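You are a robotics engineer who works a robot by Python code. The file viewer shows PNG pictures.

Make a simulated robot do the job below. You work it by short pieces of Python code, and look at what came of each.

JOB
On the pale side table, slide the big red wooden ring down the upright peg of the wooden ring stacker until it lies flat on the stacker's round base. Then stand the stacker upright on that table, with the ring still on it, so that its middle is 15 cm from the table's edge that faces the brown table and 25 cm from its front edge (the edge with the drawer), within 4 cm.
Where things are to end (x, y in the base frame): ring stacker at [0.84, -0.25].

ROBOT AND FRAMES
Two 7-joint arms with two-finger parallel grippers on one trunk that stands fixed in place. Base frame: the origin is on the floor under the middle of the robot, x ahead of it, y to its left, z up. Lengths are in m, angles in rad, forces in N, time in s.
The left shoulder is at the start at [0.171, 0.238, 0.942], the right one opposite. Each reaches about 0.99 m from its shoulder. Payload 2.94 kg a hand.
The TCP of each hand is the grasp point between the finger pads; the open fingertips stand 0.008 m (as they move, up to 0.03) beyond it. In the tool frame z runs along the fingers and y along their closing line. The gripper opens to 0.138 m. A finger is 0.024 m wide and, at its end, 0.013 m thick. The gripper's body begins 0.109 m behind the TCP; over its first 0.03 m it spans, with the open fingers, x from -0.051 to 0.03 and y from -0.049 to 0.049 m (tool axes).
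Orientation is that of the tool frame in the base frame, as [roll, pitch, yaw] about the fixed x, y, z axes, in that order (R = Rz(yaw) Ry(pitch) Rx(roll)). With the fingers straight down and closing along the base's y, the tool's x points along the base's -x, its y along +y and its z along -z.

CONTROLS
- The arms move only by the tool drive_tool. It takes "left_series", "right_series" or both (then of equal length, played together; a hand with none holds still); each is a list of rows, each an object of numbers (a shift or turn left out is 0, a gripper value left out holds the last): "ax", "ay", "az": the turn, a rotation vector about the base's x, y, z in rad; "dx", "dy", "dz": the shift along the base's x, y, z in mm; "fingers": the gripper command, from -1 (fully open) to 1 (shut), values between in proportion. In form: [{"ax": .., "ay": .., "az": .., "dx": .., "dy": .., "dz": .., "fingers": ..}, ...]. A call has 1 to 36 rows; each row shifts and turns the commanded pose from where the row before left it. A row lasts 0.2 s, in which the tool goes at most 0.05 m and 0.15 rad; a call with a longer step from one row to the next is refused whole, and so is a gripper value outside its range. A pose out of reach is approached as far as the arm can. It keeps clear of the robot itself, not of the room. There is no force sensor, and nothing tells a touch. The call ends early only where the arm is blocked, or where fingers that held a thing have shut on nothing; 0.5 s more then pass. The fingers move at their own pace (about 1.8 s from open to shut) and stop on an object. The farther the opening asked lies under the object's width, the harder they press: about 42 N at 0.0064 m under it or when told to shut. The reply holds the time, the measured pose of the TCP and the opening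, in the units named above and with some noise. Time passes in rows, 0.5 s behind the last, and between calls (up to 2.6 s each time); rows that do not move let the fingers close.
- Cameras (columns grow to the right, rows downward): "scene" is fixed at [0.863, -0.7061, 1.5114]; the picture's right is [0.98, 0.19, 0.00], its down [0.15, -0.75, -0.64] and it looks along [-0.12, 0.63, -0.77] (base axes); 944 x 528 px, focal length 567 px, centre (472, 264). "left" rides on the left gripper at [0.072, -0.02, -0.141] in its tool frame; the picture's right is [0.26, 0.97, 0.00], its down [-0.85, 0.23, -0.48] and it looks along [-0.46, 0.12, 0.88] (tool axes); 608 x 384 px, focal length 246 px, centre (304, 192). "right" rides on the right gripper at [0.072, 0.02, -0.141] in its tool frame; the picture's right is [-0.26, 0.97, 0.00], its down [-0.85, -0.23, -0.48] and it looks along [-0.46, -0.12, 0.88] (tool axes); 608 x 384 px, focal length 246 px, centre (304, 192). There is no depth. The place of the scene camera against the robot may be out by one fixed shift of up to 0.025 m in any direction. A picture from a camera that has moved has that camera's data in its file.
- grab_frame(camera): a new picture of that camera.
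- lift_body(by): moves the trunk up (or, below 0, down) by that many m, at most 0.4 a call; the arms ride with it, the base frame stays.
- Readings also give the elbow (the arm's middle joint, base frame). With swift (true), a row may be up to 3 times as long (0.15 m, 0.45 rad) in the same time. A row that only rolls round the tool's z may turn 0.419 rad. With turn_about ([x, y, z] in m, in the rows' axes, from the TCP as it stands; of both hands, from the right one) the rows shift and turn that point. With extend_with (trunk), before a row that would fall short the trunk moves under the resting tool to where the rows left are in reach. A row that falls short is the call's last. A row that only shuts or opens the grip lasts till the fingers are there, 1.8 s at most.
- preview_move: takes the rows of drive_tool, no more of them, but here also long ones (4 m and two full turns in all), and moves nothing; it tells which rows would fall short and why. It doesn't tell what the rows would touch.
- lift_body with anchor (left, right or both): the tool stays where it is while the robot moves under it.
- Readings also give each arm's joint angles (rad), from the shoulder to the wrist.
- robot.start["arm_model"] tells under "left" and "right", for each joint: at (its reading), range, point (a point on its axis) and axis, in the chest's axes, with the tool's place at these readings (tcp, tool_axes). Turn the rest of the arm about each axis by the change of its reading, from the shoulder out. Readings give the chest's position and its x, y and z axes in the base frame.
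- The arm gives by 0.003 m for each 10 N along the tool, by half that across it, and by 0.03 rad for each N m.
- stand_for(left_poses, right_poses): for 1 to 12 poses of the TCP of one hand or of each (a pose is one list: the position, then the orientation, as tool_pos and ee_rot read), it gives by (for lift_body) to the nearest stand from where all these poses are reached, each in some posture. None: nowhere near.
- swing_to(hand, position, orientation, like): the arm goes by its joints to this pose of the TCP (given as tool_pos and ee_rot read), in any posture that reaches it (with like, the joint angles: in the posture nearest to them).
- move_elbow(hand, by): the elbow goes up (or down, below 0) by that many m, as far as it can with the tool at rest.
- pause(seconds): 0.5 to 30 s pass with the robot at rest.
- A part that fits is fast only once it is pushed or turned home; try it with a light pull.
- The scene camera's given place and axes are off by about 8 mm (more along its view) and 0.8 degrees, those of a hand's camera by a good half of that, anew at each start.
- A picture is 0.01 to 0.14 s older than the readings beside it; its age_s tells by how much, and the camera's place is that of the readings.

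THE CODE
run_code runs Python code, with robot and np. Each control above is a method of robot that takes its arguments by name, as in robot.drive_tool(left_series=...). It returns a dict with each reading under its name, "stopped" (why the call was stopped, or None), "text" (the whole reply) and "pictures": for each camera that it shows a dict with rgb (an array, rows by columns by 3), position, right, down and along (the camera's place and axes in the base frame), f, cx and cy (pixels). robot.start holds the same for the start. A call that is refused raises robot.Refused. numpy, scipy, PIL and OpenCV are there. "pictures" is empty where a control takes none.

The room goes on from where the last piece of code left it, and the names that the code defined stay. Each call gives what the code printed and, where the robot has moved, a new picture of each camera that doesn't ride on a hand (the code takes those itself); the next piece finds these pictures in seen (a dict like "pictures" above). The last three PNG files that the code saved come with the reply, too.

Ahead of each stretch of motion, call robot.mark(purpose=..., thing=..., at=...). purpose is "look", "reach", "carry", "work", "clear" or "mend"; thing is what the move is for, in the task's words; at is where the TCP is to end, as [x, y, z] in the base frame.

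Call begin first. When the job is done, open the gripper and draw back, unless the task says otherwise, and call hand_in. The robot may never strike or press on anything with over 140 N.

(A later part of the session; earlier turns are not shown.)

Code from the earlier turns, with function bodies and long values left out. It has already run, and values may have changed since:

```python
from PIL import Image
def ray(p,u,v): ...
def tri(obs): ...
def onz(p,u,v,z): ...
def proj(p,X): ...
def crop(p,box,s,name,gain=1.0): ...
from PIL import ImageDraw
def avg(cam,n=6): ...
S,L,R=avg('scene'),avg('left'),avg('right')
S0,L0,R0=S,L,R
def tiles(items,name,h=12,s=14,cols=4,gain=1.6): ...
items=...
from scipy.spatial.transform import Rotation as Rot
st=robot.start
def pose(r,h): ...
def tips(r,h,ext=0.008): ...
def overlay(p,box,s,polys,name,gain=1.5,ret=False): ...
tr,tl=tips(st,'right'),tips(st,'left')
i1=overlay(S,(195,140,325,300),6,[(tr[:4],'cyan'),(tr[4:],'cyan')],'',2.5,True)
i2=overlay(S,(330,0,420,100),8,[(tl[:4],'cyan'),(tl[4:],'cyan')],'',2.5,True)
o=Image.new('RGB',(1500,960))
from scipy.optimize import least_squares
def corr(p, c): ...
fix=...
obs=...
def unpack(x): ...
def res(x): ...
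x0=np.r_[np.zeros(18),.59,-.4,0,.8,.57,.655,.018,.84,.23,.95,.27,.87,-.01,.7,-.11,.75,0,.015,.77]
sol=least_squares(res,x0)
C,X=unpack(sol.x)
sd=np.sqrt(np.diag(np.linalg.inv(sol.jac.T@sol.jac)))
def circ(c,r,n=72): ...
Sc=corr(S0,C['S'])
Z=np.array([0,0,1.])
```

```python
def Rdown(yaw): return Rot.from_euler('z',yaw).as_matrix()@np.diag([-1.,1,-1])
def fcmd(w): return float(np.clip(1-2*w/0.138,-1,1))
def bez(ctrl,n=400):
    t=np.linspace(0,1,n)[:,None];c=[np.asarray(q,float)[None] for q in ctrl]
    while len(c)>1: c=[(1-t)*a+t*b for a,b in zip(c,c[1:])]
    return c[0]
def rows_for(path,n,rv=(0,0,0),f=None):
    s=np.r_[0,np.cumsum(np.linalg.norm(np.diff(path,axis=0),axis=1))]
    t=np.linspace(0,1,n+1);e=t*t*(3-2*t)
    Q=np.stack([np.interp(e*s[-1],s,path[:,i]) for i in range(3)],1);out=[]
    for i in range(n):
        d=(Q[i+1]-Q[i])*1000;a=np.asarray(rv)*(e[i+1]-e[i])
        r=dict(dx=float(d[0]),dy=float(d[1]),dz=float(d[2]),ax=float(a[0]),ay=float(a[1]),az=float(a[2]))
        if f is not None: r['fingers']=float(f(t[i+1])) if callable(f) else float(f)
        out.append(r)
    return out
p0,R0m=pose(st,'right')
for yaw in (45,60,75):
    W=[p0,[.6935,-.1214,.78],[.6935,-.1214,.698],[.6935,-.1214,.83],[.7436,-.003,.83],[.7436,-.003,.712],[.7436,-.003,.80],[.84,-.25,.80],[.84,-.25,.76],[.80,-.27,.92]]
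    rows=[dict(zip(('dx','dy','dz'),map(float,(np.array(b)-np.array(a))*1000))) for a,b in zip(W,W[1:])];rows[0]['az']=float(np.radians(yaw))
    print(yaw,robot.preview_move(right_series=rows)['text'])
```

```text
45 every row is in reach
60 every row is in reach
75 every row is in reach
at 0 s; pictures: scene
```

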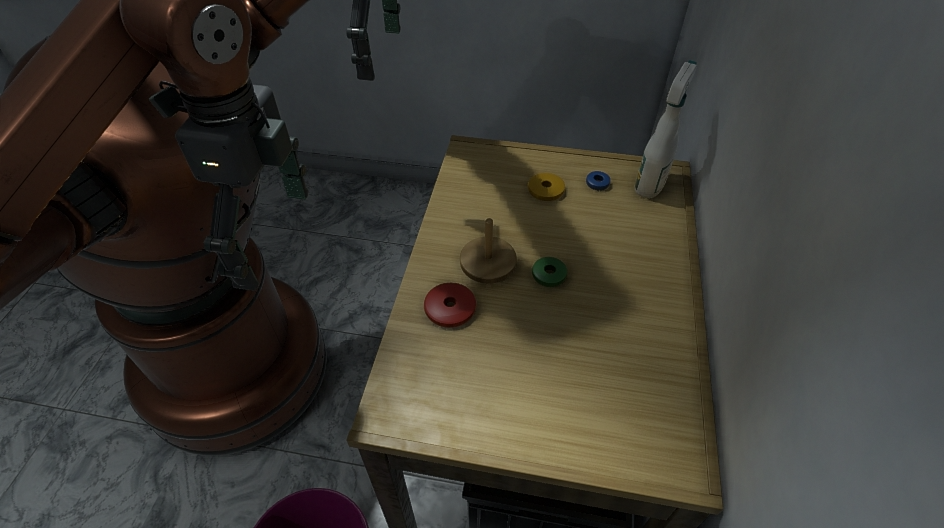

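```python
YAW=np.radians(60)
robot.mark(purpose='reach',thing='big red wooden ring',at=[.6935,-.1214,.698])
g=np.array([.6935,-.1214,.765])
rv=Rot.from_matrix(Rdown(YAW)@R0m.T).as_rotvec()
rows=rows_for(bez([p0,g+[0,0,.16],g]),12,rv,lambda t:fcmd(.138-.022*min(1,t*1.3)))
r1=robot.drive_tool(right_series=rows);print(r1['text'])
cmd=g.copy()
S1,R1,L1=avg('scene'),avg('right'),avg('left')
t1=tips(r1,'right',.017)
def scenepolys(X): return [(circ(X['r'],.0112),'cyan'),(circ(X['r']-.004*Z,.047),'cyan'),(circ(X['pb'],.055),'cyan'),(circ(X['pb'],.007),'cyan'),(circ(X['pt'],.007),'cyan'),(circ(X['g'],.0112),'cyan')]
overlay(corr(R1,C['R']),(0,0,608,384),3,scenepolys(X)+[(t1[:4],'yellow'),(t1[4:],'yellow')],'a.png',1.8)
overlay(corr(S1,C['S']),(370,170,590,340),6,scenepolys(X)+[(t1[:4],'yellow'),(t1[4:],'yellow')],'b.png',2)
```

```text
clock: 3.0
left_tool_pos: [0.543, 0.1006, 1.0383]
left_ee_rot: [3.141, -0.002, 3.141]
left_grip_width: 0.1384
left_joint angles: [2.374, 1.052, -1.183, 1.508, -1.042, 2.011, -1.995]
left_elbow: [0.4525, 0.3995, 1.1392]
right_tool_pos: [0.6935, -0.1224, 0.7639]
right_ee_rot: [3.139, -0.002, -2.096]
right_grip_width: 0.1157
right_joint angles: [1.988, 1.03, -1.332, 1.841, 1.798, -1.569, 0.204]
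right_elbow: [0.4954, -0.4168, 1.0189]
right joints allow a turn about the tool's z of: [2.793, -3.142]
trunk travel left (down, up): [-0.091, 0.643]
chest position: [0.1263, 0.0005, 0.9204]
chest axes: [[0.9371, 0.0, -0.349], [0.0, 1.0, 0.0], [0.349, 0.0, 0.9371]]
at 3 s; pictures: scene, a.png, b.png
```

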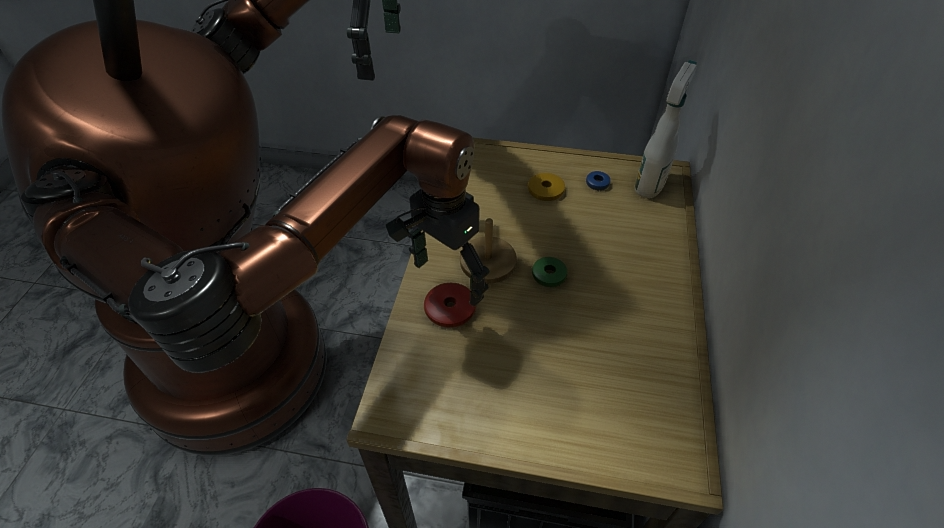

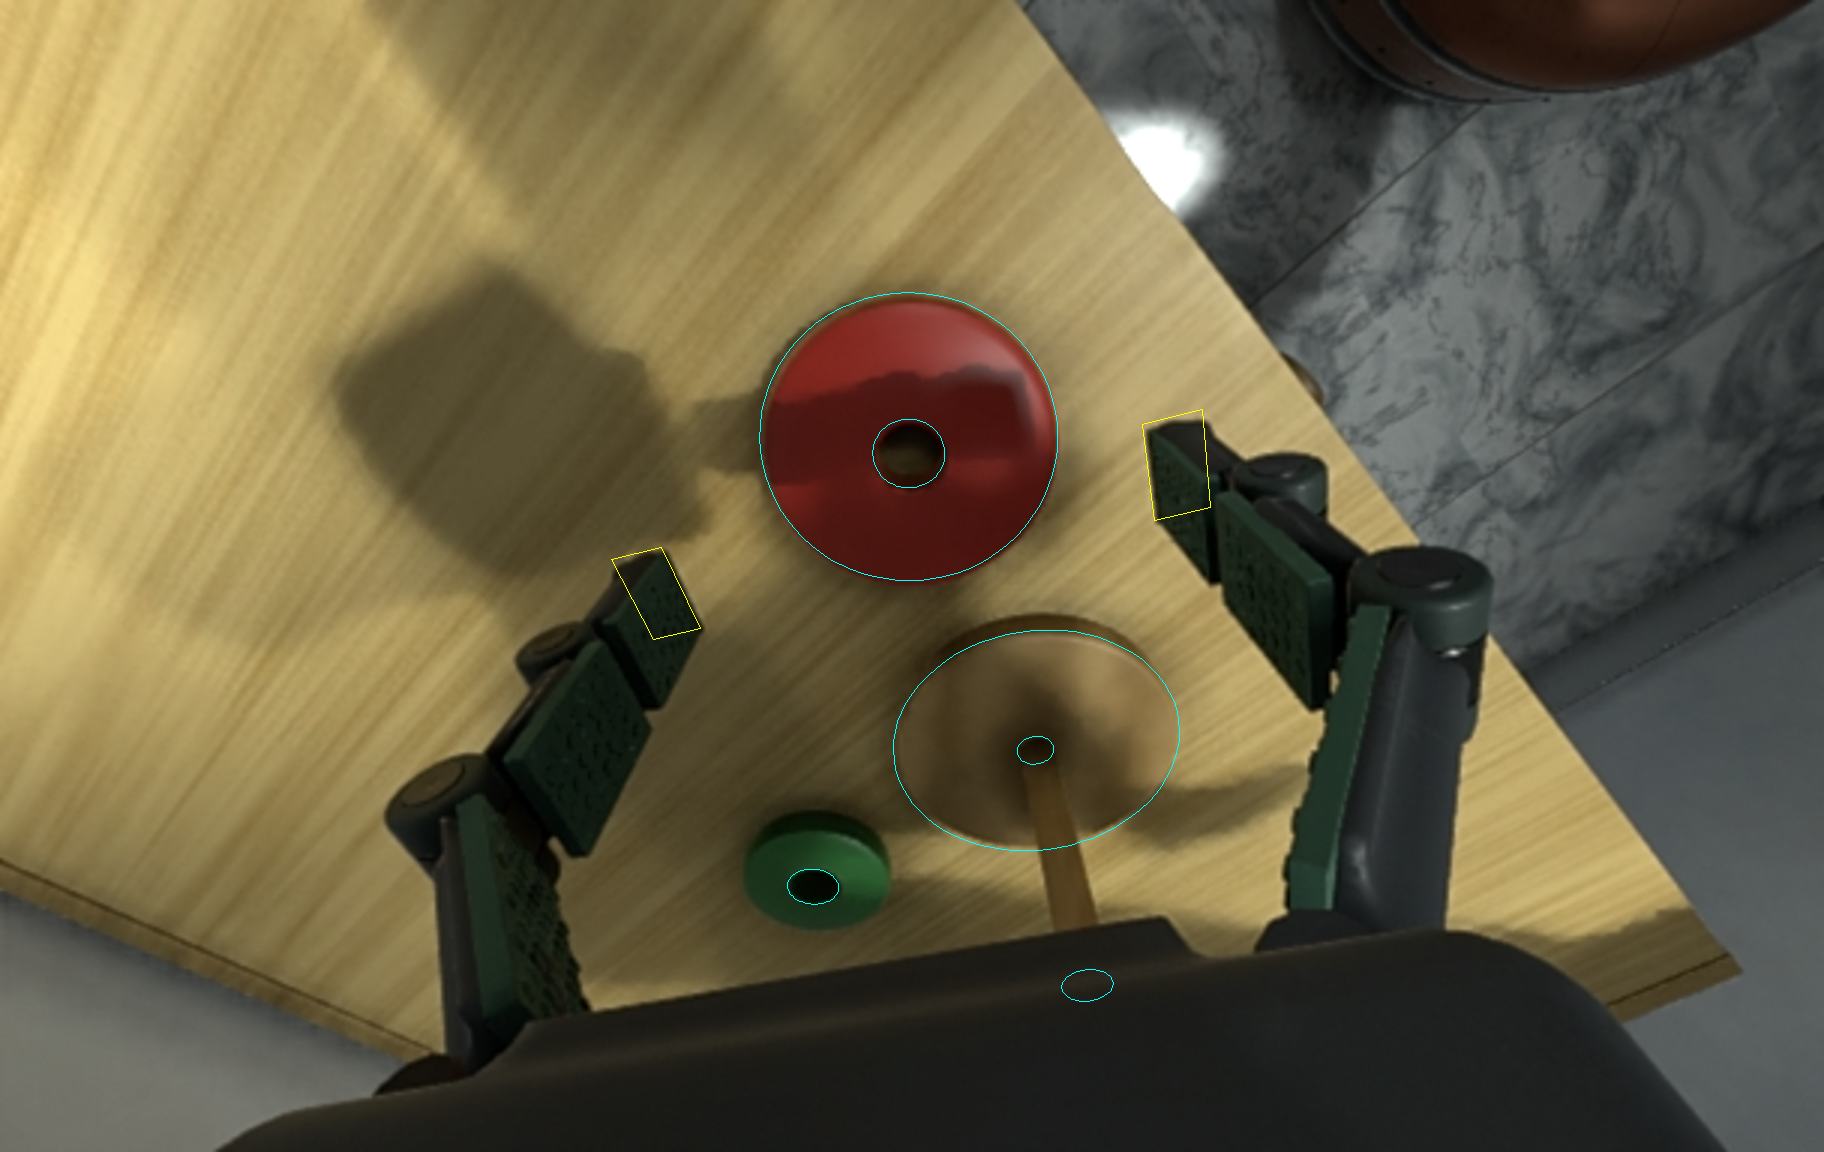

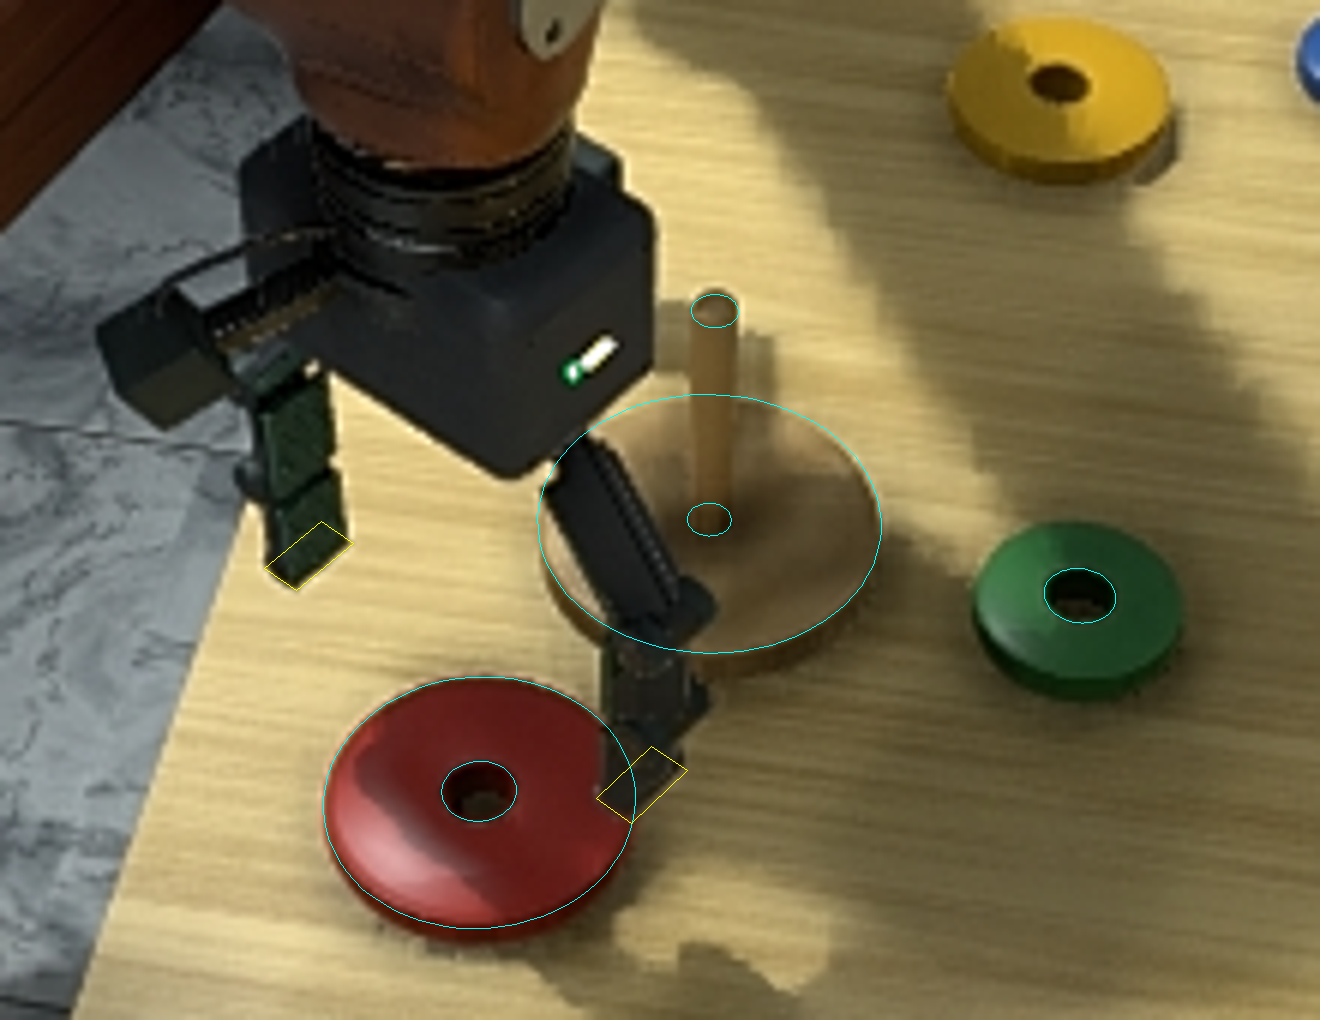

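```python
import cv2
t1=tips(r1,'right',.016)
obs+=[('R',R1,'r',(909.5/3,455.5/3),.5),('R',R1,'g',(812.5/3,886.5/3),.5),('R',R1,'pb',(1037/3,752/3),.8),('R',R1,'nl',(1743/3,972/3),.8)]
fix+=[('S',S1,t1[4:].mean(0),(370+308/6,170+553/6),.8),('S',S1,t1[:4].mean(0),(370+641/6,170+781/6),.8)]
sol=least_squares(res,sol.x);C,X=unpack(sol.x);print(sol.cost,C,X)
def ortho(p,z,xs,ys):
    gx,gy=np.meshgrid(xs,ys);uv=proj(p,np.stack([gx,gy,0*gx+z],-1)).astype(np.float32)
    return cv2.remap(p['rgb'].astype(np.float32),uv[...,0]-.5,uv[...,1]-.5,cv2.INTER_CUBIC)
def hp(a):
    a=np.log(a.mean(2)+5);return cv2.GaussianBlur(a,(0,0),1.2)-cv2.GaussianBlur(a,(0,0),5)
for reg in [(.61,.70,-.27,-.20),(.72,.85,-.33,-.22),(.61,.66,-.10,-.07),(.88,1.0,-.3,-.18)]:
    xs=np.arange(reg[0],reg[1],.001);ys=np.arange(reg[2],reg[3],.001);zs=np.arange(.66,.684,.0005)
    for a,b in [(corr(S1,C['S']),corr(R1,C['R'])),(corr(S0,C['S']),corr(R0,C['R']))]:
        sc=[np.corrcoef(hp(ortho(a,z,xs,ys)).ravel(),hp(ortho(b,z,xs,ys)).ravel())[0,1] for z in zs]
        print(reg,zs[np.argmax(sc)].round(4),max(sc).round(2))
overlay(corr(L1,C['L']),(90,80,300,250),6,scenepolys(X),'a.png',1.8)
```

```text
7.413183520494381 {'S': array([-0.0163,  0.0065, -0.0015,  0.01  ,  0.0013,  0.0066]), 'L': array([-0.001 ,  0.0002,  0.0034, -0.0028,  0.0038,  0.0029]), 'R': array([-0.0002, -0.0002, -0.0017,  0.0009,  0.0016, -0.0027])} {'nr': array([ 0.5913, -0.3978,  0.6709]), 'nl': array([0.5918, 0.3796, 0.6709]), 'fr': array([ 1.1479, -0.3982,  0.6709]), 'fl': array([1.1484, 0.3792, 0.6709]), 'y': array([0.8336, 0.2281, 0.6852]), 'b': array([0.9438, 0.2683, 0.6852]), 'g': array([ 0.8644, -0.0117,  0.6852]), 'r': array([ 0.6938, -0.1208,  0.6852]), 'pb': array([ 0.744 , -0.0016,  0.6864]), 'pt': array([ 0.744 , -0.0016,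  0.7806])}
code8:11: RuntimeWarning: invalid value encountered in log
  a=np.log(a.mean(2)+5);return cv2.GaussianBlur(a,(0,0),1.2)-cv2.GaussianBlur(a,(0,0),5)
(0.61, 0.7, -0.27, -0.2) 0.6615 0.07
(0.61, 0.7, -0.27, -0.2) 0.6685 0.89
(0.72, 0.85, -0.33, -0.22) 0.66 nan
(0.72, 0.85, -0.33, -0.22) 0.6685 0.84
(0.61, 0.66, -0.1, -0.07) 0.6785 0.71
(0.61, 0.66, -0.1, -0.07) 0.678 0.61
(0.88, 1.0, -0.3, -0.18) 0.681 0.95
(0.88, 1.0, -0.3, -0.18) 0.669 0.88
at 3 s; pictures: a.png
```

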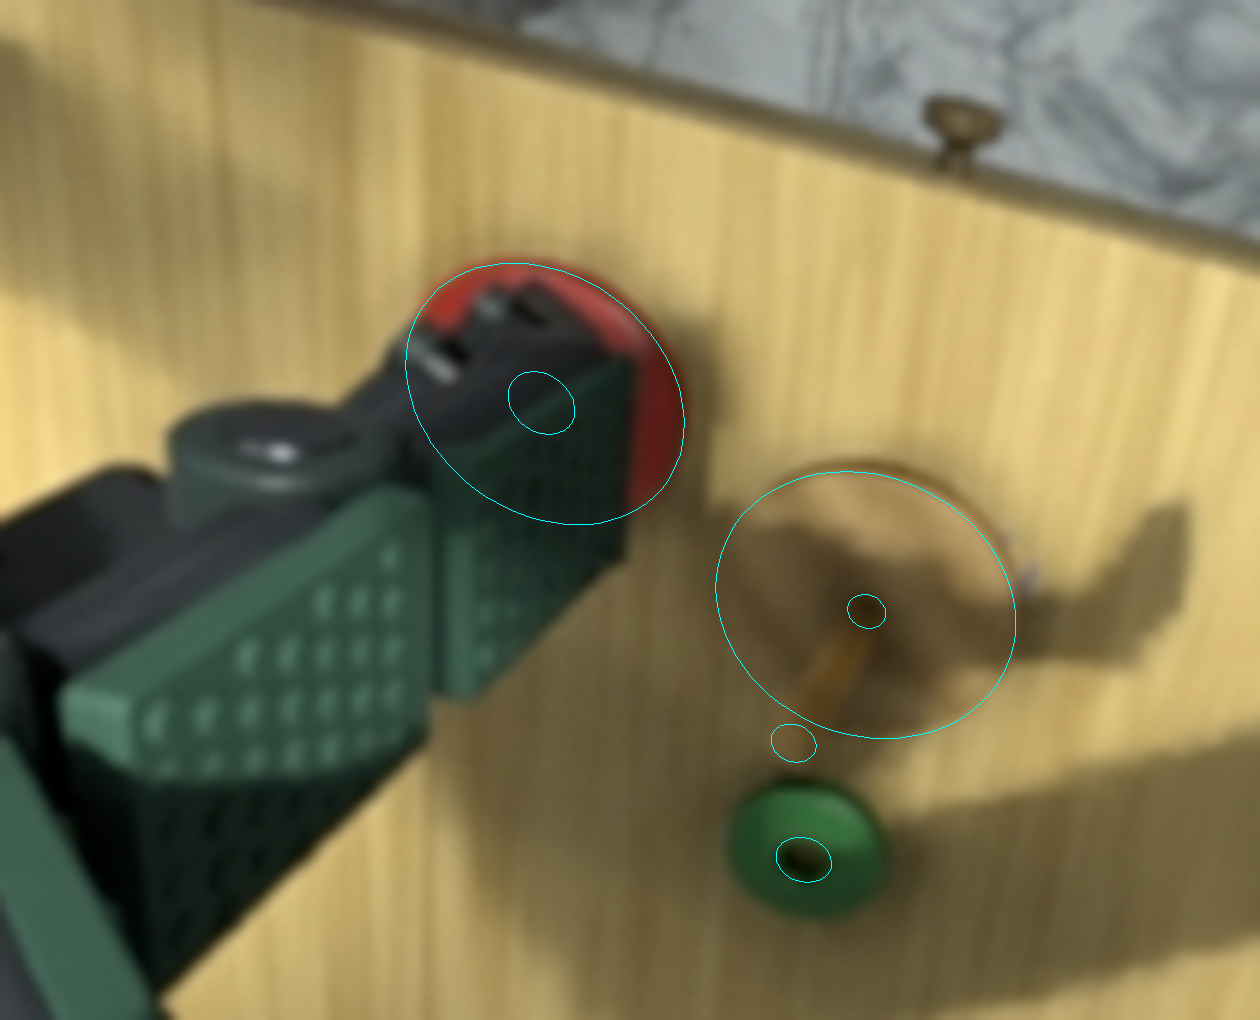

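```python
xs=np.arange(.58,1.05,.001);ys=np.arange(-.35,.35,.001)
V=[corr(S0,C['S']),corr(R0,C['R']),corr(R1,C['R'])]
Image.fromarray(np.clip(np.hstack([ortho(v,.670,xs,ys)[::-1] for v in V])*1.6,0,255).astype(np.uint8)).save('a.png')
def hp(a):
    a=np.log(np.maximum(a.mean(2),0)+5);return cv2.GaussianBlur(a,(0,0),1.2)-cv2.GaussianBlur(a,(0,0),4)
for reg in [(.70,.76,-.24,-.20),(.80,.9,-.28,-.23),(.605,.635,-.17,-.06),(.9,1.0,-.3,-.2),(.62,.68,.0,.1),(.78,.88,-.13,-.06)]:
    xs=np.arange(reg[0],reg[1],.001);ys=np.arange(reg[2],reg[3],.001);zs=np.arange(.655,.69,.0005);o=[]
    for a,b in [(0,1),(0,2),(1,2)]:
        sc=[np.corrcoef(hp(ortho(V[a],z,xs,ys)).ravel(),hp(ortho(V[b],z,xs,ys)).ravel())[0,1] for z in zs]
        o.append((float(zs[np.argmax(sc)].round(4)),float(max(sc).round(2))))
    print(reg,o)
```

```text
(0.7, 0.76, -0.24, -0.2) [(0.6685, 0.87), (0.6675, 0.5), (0.666, 0.54)]
(0.8, 0.9, -0.28, -0.23) [(0.669, 0.89), (0.668, 0.72), (0.6665, 0.67)]
(0.605, 0.635, -0.17, -0.06) [(0.668, 0.9), (0.6675, 0.15), (0.655, 0.71)]
(0.9, 1.0, -0.3, -0.2) [(0.669, 0.82), (0.668, 0.92), (0.667, 0.86)]
(0.62, 0.68, 0.0, 0.1) [(0.668, 0.94), (0.655, -0.04), (0.6895, 0.05)]
(0.78, 0.88, -0.13, -0.06) [(0.6675, 0.35), (0.668, 0.15), (0.6635, 0.05)]
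at 3 s; pictures: a.png
```

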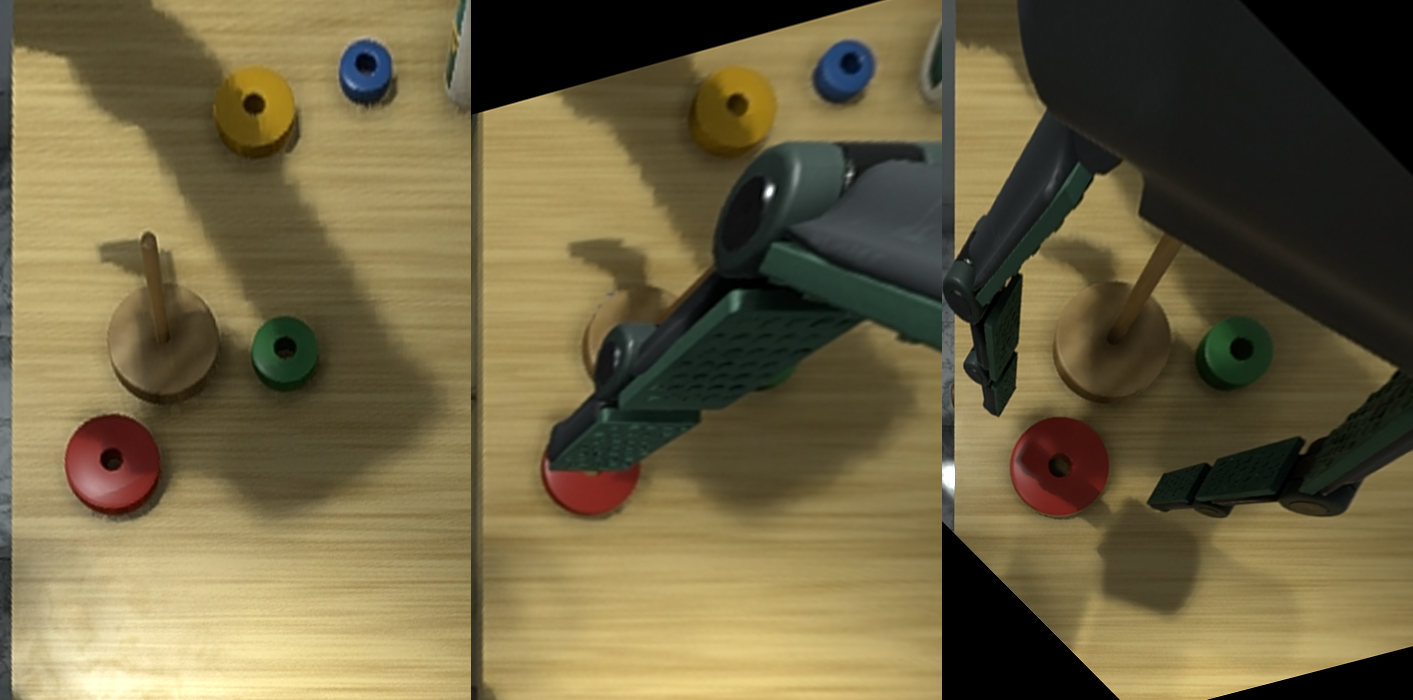

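```python
ZT=.668
robot.mark(purpose='reach',thing='big red wooden ring',at=[.6938,-.1208,.692])
pm,_=pose(r1,'right');cur=(pm+cmd)/2
g=np.array([.6938,-.1206,.6922])
rows=rows_for(bez([cur,g]),5)+[dict(fingers=1.0)]
r2=robot.drive_tool(right_series=rows);print(r2['text'])
S2,R2=avg('scene'),avg('right')
t2=tips(r2,'right',.022)
overlay(corr(R2,C['R']),(0,0,608,384),3,scenepolys(X)+[(t2[:4],'yellow'),(t2[4:],'yellow')],'a.png',1.8)
overlay(corr(S2,C['S']),(370,200,560,350),7,scenepolys(X)+[(t2[:4],'yellow'),(t2[4:],'yellow')],'b.png',2)
```

```text
clock: 6.0
left_tool_pos: [0.5413, 0.1022, 1.0389]
left_ee_rot: [3.141, -0.001, 3.141]
left_grip_width: 0.1384
left_joint angles: [2.368, 1.052, -1.183, 1.508, -1.044, 2.009, -1.995]
left_elbow: [0.4525, 0.3995, 1.1392]
right_tool_pos: [0.6936, -0.1182, 0.7013]
right_ee_rot: [3.141, 0.01, -2.09]
right_grip_width: 0.0208
right_joint angles: [1.89, 1.011, -1.377, 1.871, 1.695, -1.468, 0.218]
right_elbow: [0.4976, -0.4209, 0.9828]
right joints allow a turn about the tool's z of: [2.793, -3.142]
trunk travel left (down, up): [-0.091, 0.643]
chest position: [0.1238, -0.0005, 0.9217]
chest axes: [[0.9381, -0.0003, -0.3463], [0.0002, 1.0, -0.0002], [0.3463, 0.0002, 0.9381]]
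at 6 s; pictures: scene, a.png, b.png
```

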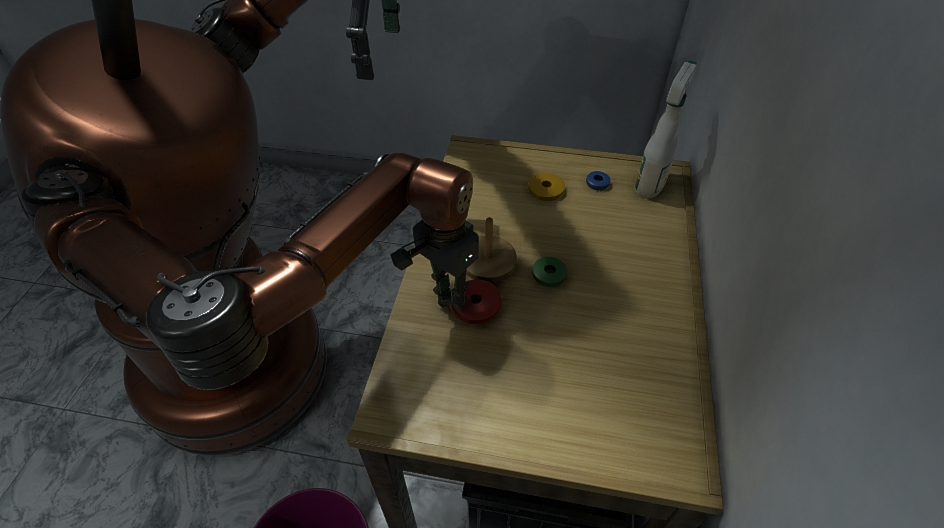

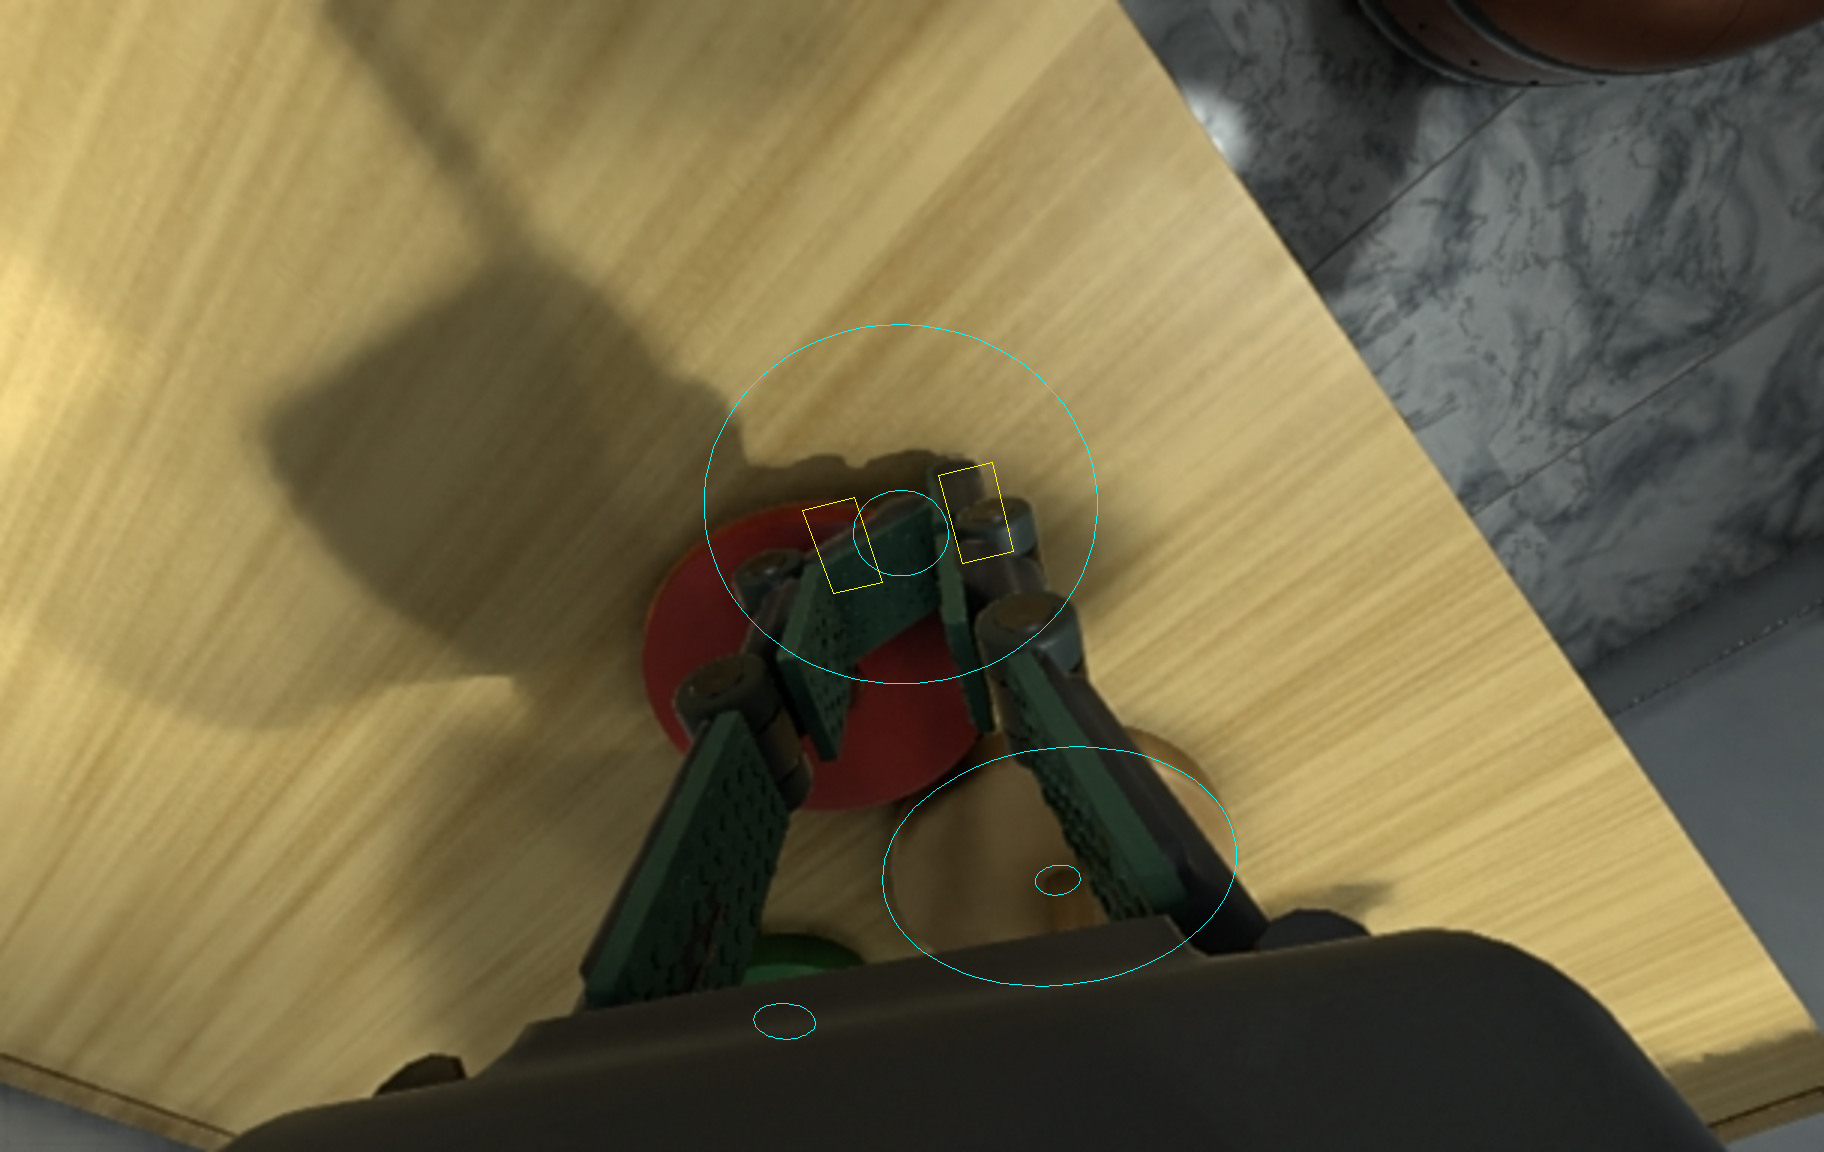

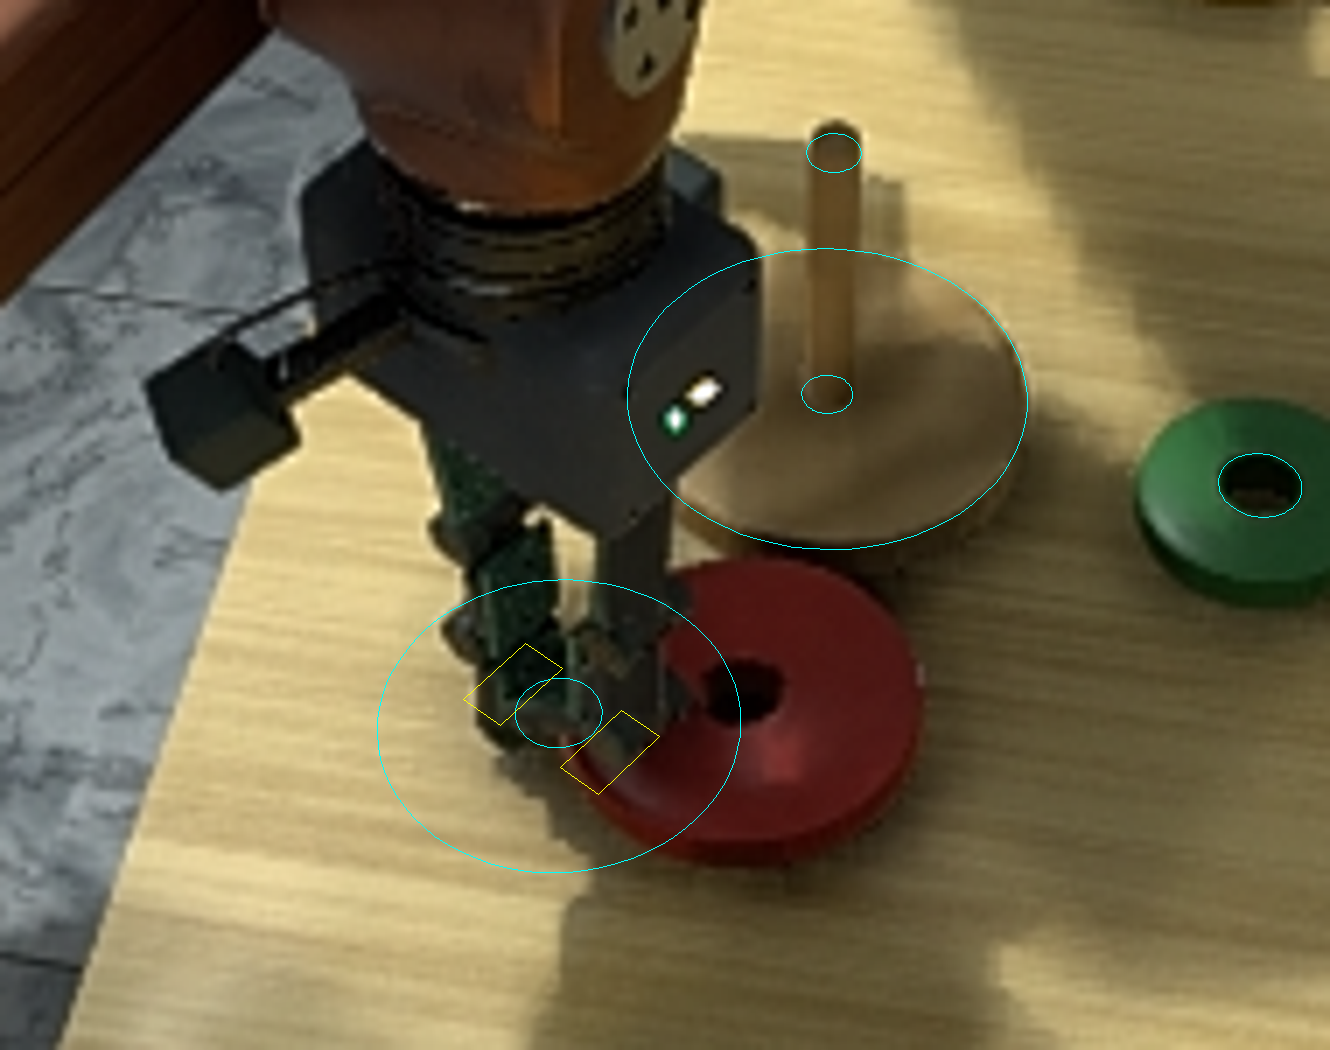

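```python
S2,R2,L2=avg('scene',10),avg('right',10),avg('left',6)
def gam(p,g=.55): 
    q=dict(p);q['rgb']=255*(np.clip(p['rgb'],0,255)/200)**g;return q
overlay(gam(R2),(205,130,395,290),7,[],'a.png',1)
overlay(gam(S2),(420,255,520,335),13,[],'b.png',1)
overlay(gam(R1),(110,85,510,325),4,[],'c.png',1)
print(R2['position'],R1['position'])
```

```text
[ 0.6396 -0.1723  0.8409] [ 0.6404 -0.1731  0.9052]
at 6 s; pictures: a.png, b.png, c.png
```

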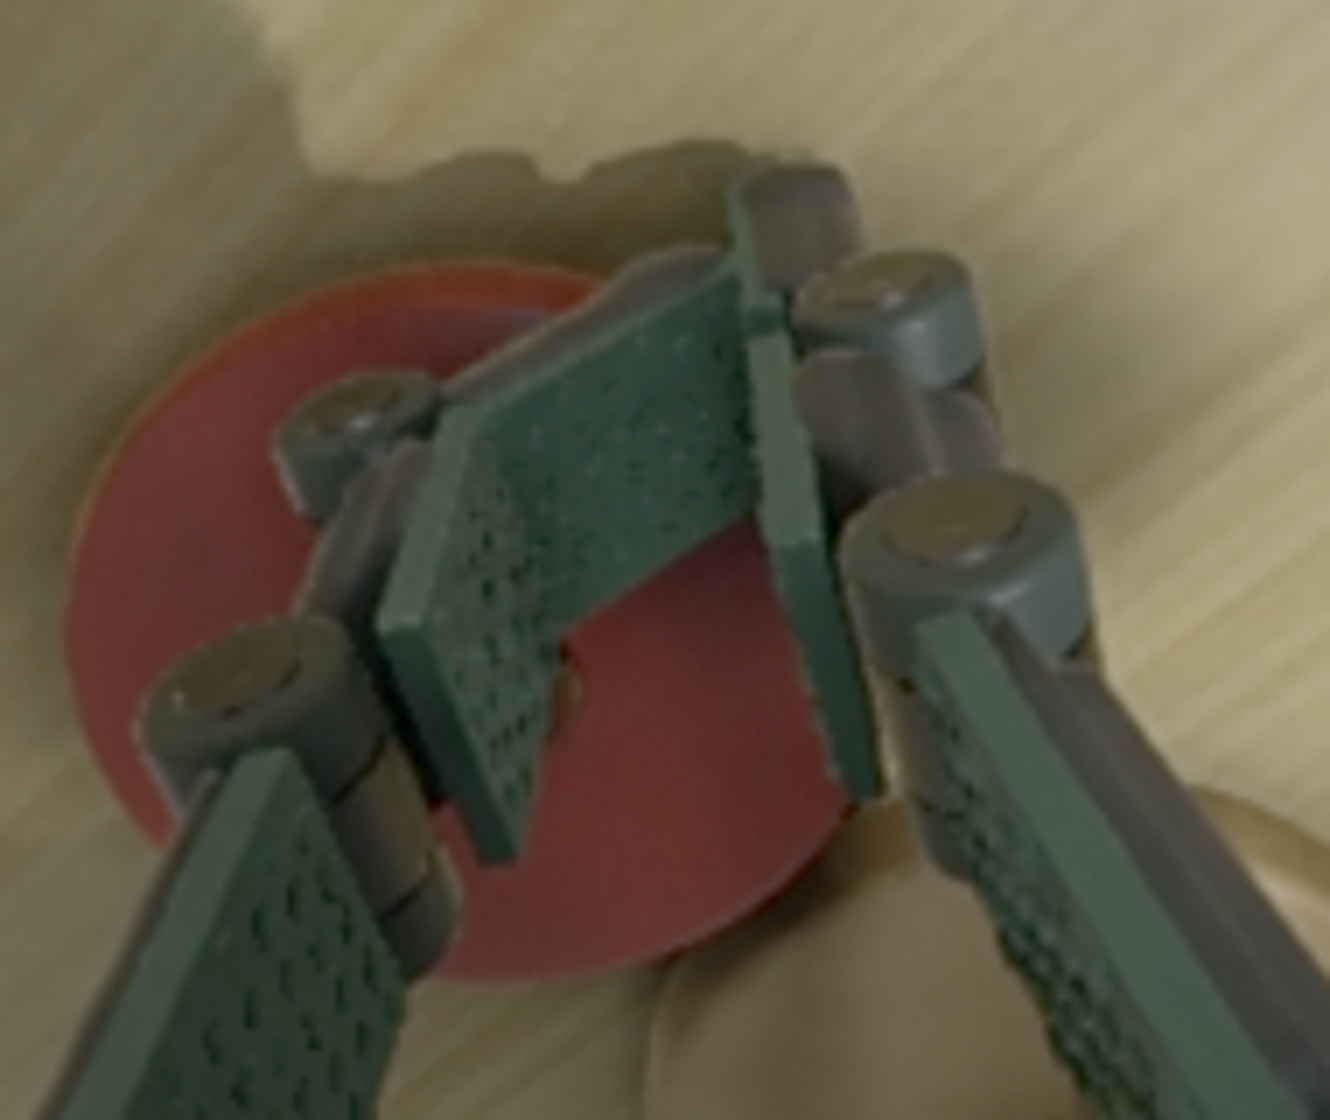

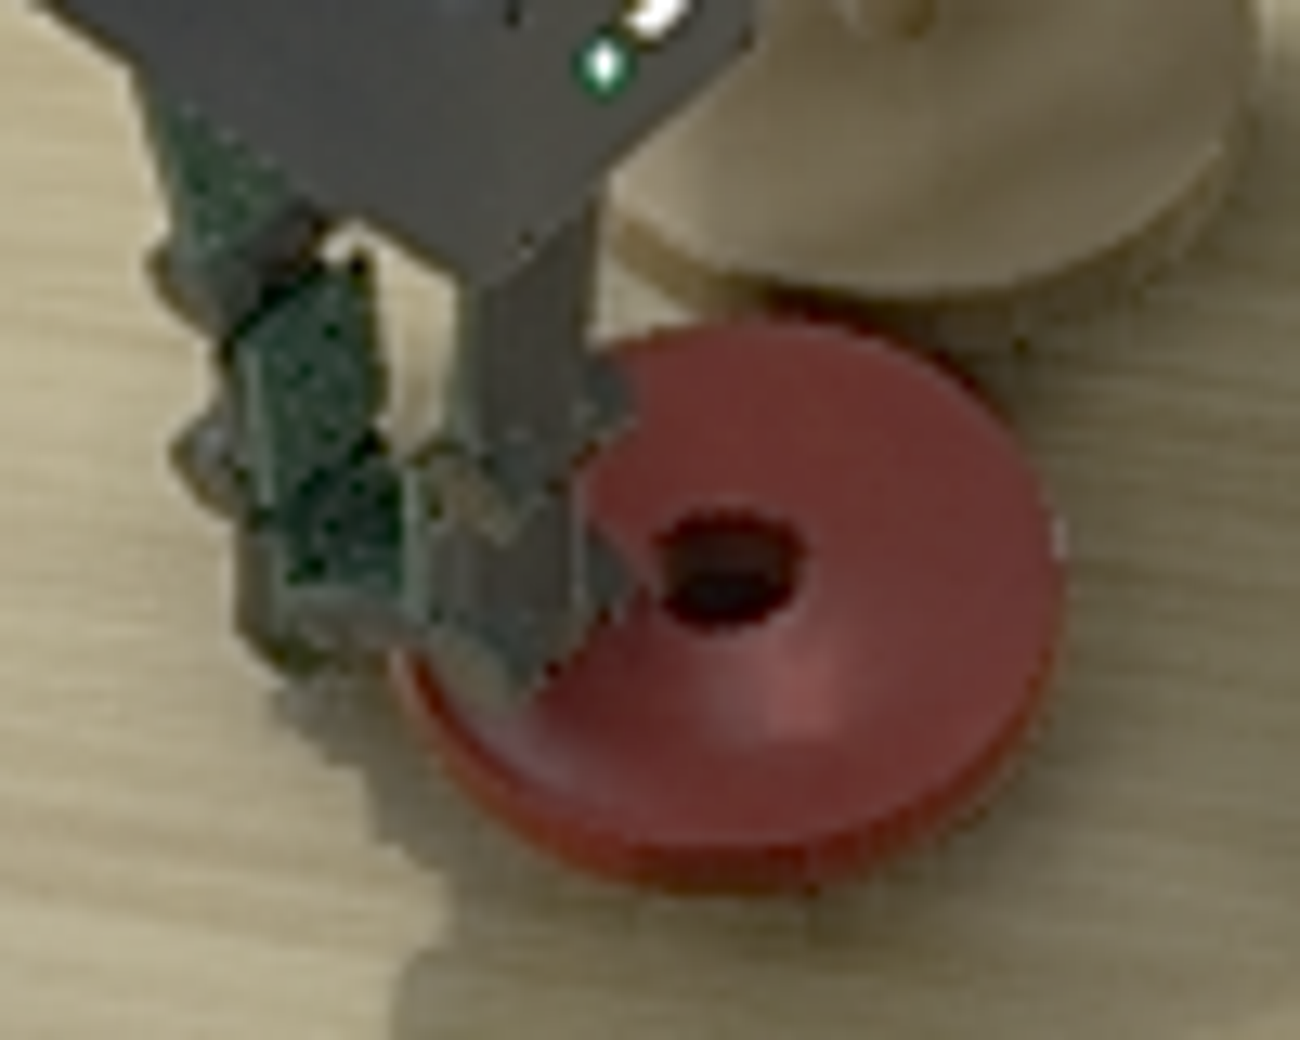

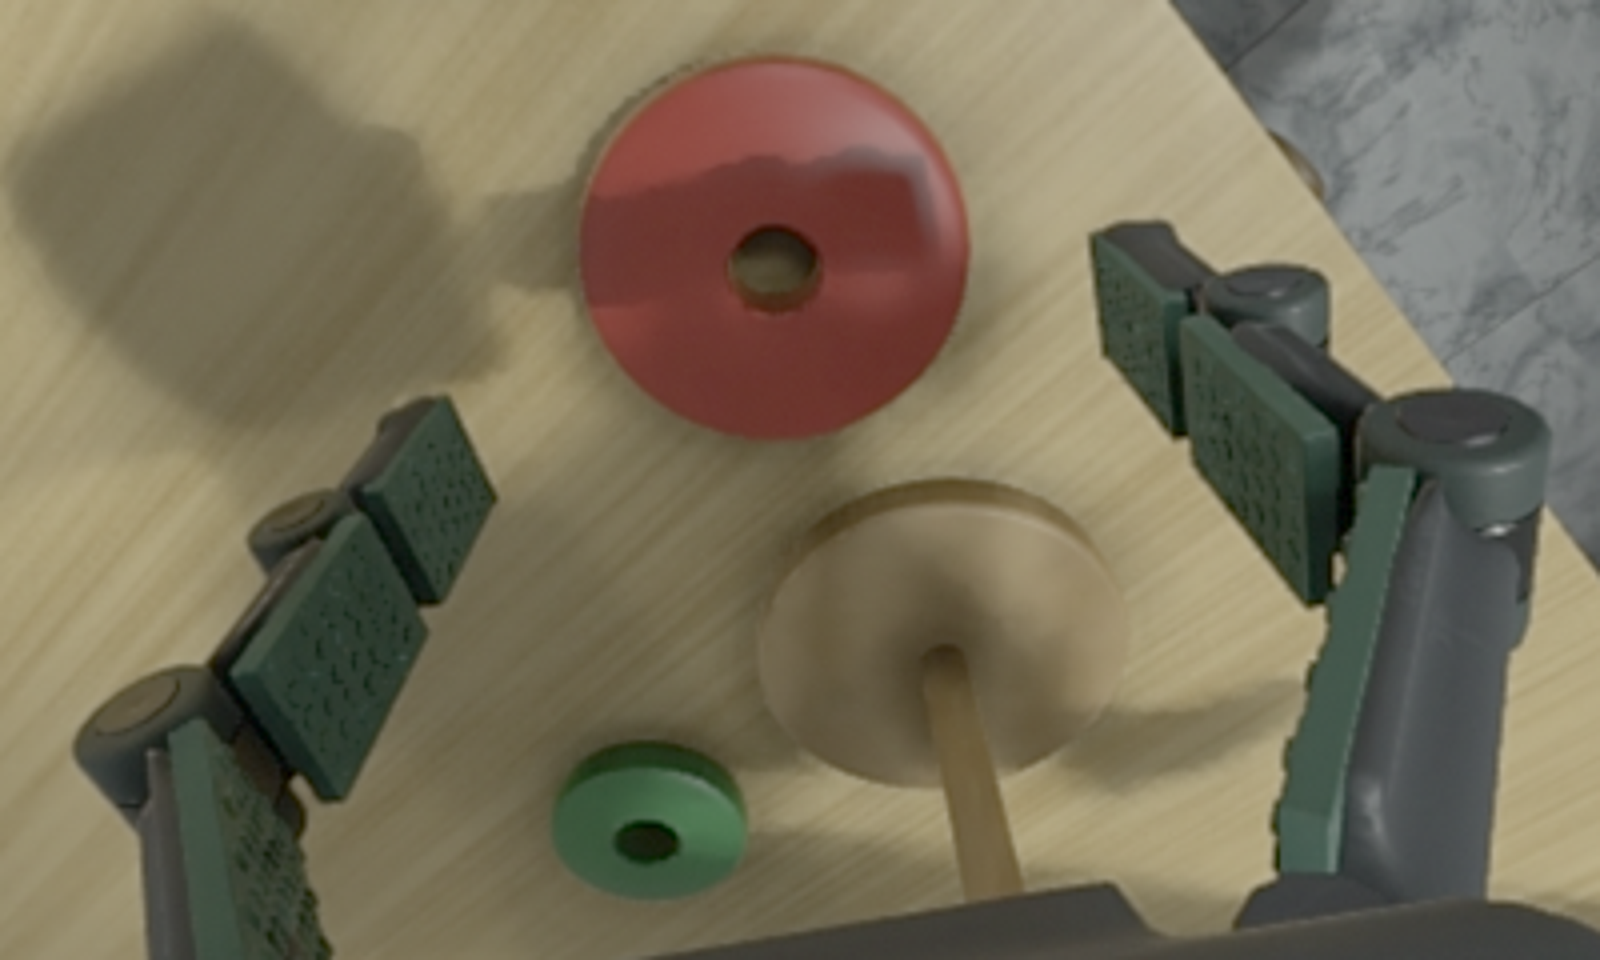

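```python
def toolcam(p,r,h='right'):
    # camera in tool frame
    q=corr(p,C['R']);P_,Rm=pose(r,h);o=dict(q)
    o['position']=Rm.T@(q['position']-P_)
    for k in('right','down','along'):o[k]=Rm.T@q[k]
    return o
for p,r in((R0,st),(R1,r1),(R2,r2)):
    T=toolcam(p,r);print(T['position'],T['right'],T['down'],T['along'])
TC=toolcam(R0,st)
def onx(u,v,x):
    o,d=ray(TC,u,v);return o+d*(x-o[0])/d[0]
print('w138',onx(404,143,.012),onx(406.5,175.5,-.012),onx(203.5,193.5,.012),onx(217.8,220.8,-.012))
c=lambda a,b:(110+a/4,85+b/4)
print('w116',onx(*c(1089,235),.012),onx(*c(1103,356),-.012),onx(*c(447,396),.012),onx(*c(498,497),-.012))
c2=lambda a,b:(205+a/7,130+b/7)
print('w21',onx(*c2(727,182),.012),'folded',onx(*c2(740,265),.012),onx(*c2(758,510),-.012))
print('mid top',onx(*c(1304,438),.012),onx(*c(1310,606),-.012),onx(*c(250,675),.012),onx(*c(338,800),-.012))
print('mid top2',onx(*c2(772,545),.012),onx(*c2(845,805),-.012),onx(*c2(422,628),.012),onx(*c2(520,862),-.012))
V=[corr(S2,C['S']),corr(R0,C['R']),corr(R1,C['R']),corr(R2,C['R'])]
for reg in [(.70,.76,-.28,-.25),(.80,.9,-.28,-.23),(.9,1.0,-.3,-.2)]:
    xs=np.arange(reg[0],reg[1],.001);ys=np.arange(reg[2],reg[3],.001);zs=np.arange(.655,.69,.0005);o=[]
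    for a,b in [(0,3),(1,3),(2,3)]:
        sc=[np.corrcoef(hp(ortho(V[a],z,xs,ys)).ravel(),hp(ortho(V[b],z,xs,ys)).ravel())[0,1] for z in zs]
        o.append((float(zs[np.argmax(sc)].round(4)),float(max(sc).round(2))))
    print(reg,o)
overlay(gam(R1),(240,262,305,318),16,[],'a.png',1)
overlay(gam(R0),(545,155,605,235),12,[],'b.png',1)
overlay(gam(S0),(515,160,620,205),14,[],'c.png',1)
```

```text
[ 0.0734  0.02   -0.1426] [-0.2577  0.9662 -0.0002] [-0.8496 -0.2267 -0.4762] [-0.4601 -0.1226  0.8793]
[ 0.0718  0.021  -0.1425] [-0.26    0.9656 -0.0001] [-0.85   -0.2289 -0.4744] [-0.4581 -0.1233  0.8803]
[ 0.0734  0.0202 -0.1417] [-0.2602  0.9656 -0.0011] [-0.849  -0.2293 -0.4761] [-0.4599 -0.123   0.8794]
w138 [0.012  0.0692 0.0087] [-0.012   0.0696  0.0098] [ 0.012  -0.0686  0.007 ] [-0.012  -0.0689  0.0073]
w116 [0.012  0.0577 0.0166] [-0.012   0.0582  0.0188] [ 0.012  -0.0579  0.0162] [-0.012  -0.0587  0.0191]
w21 [0.012  0.0074 0.0285] folded [0.012  0.0082 0.0057] [-0.012   0.0039  0.0019]
mid top [ 0.012   0.06   -0.0542] [-0.012   0.061  -0.0528] [ 0.012  -0.0599 -0.0555] [-0.012  -0.0618 -0.0531]
mid top2 [ 0.012   0.0092 -0.0437] [-0.012   0.009  -0.0431] [ 0.012  -0.0158 -0.0442] [-0.012  -0.0165 -0.042 ]
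(0.7, 0.76, -0.28, -0.25) [(0.6685, 0.26), (0.667, 0.19), (0.6635, 0.15)]
(0.8, 0.9, -0.28, -0.23) [(0.6595, 0.24), (0.668, 0.12), (0.6605, 0.33)]
(0.9, 1.0, -0.3, -0.2) [(0.6895, 0.07), (0.6765, 0.08), (0.6805, 0.08)]
at 6 s; pictures: a.png, b.png, c.png
```

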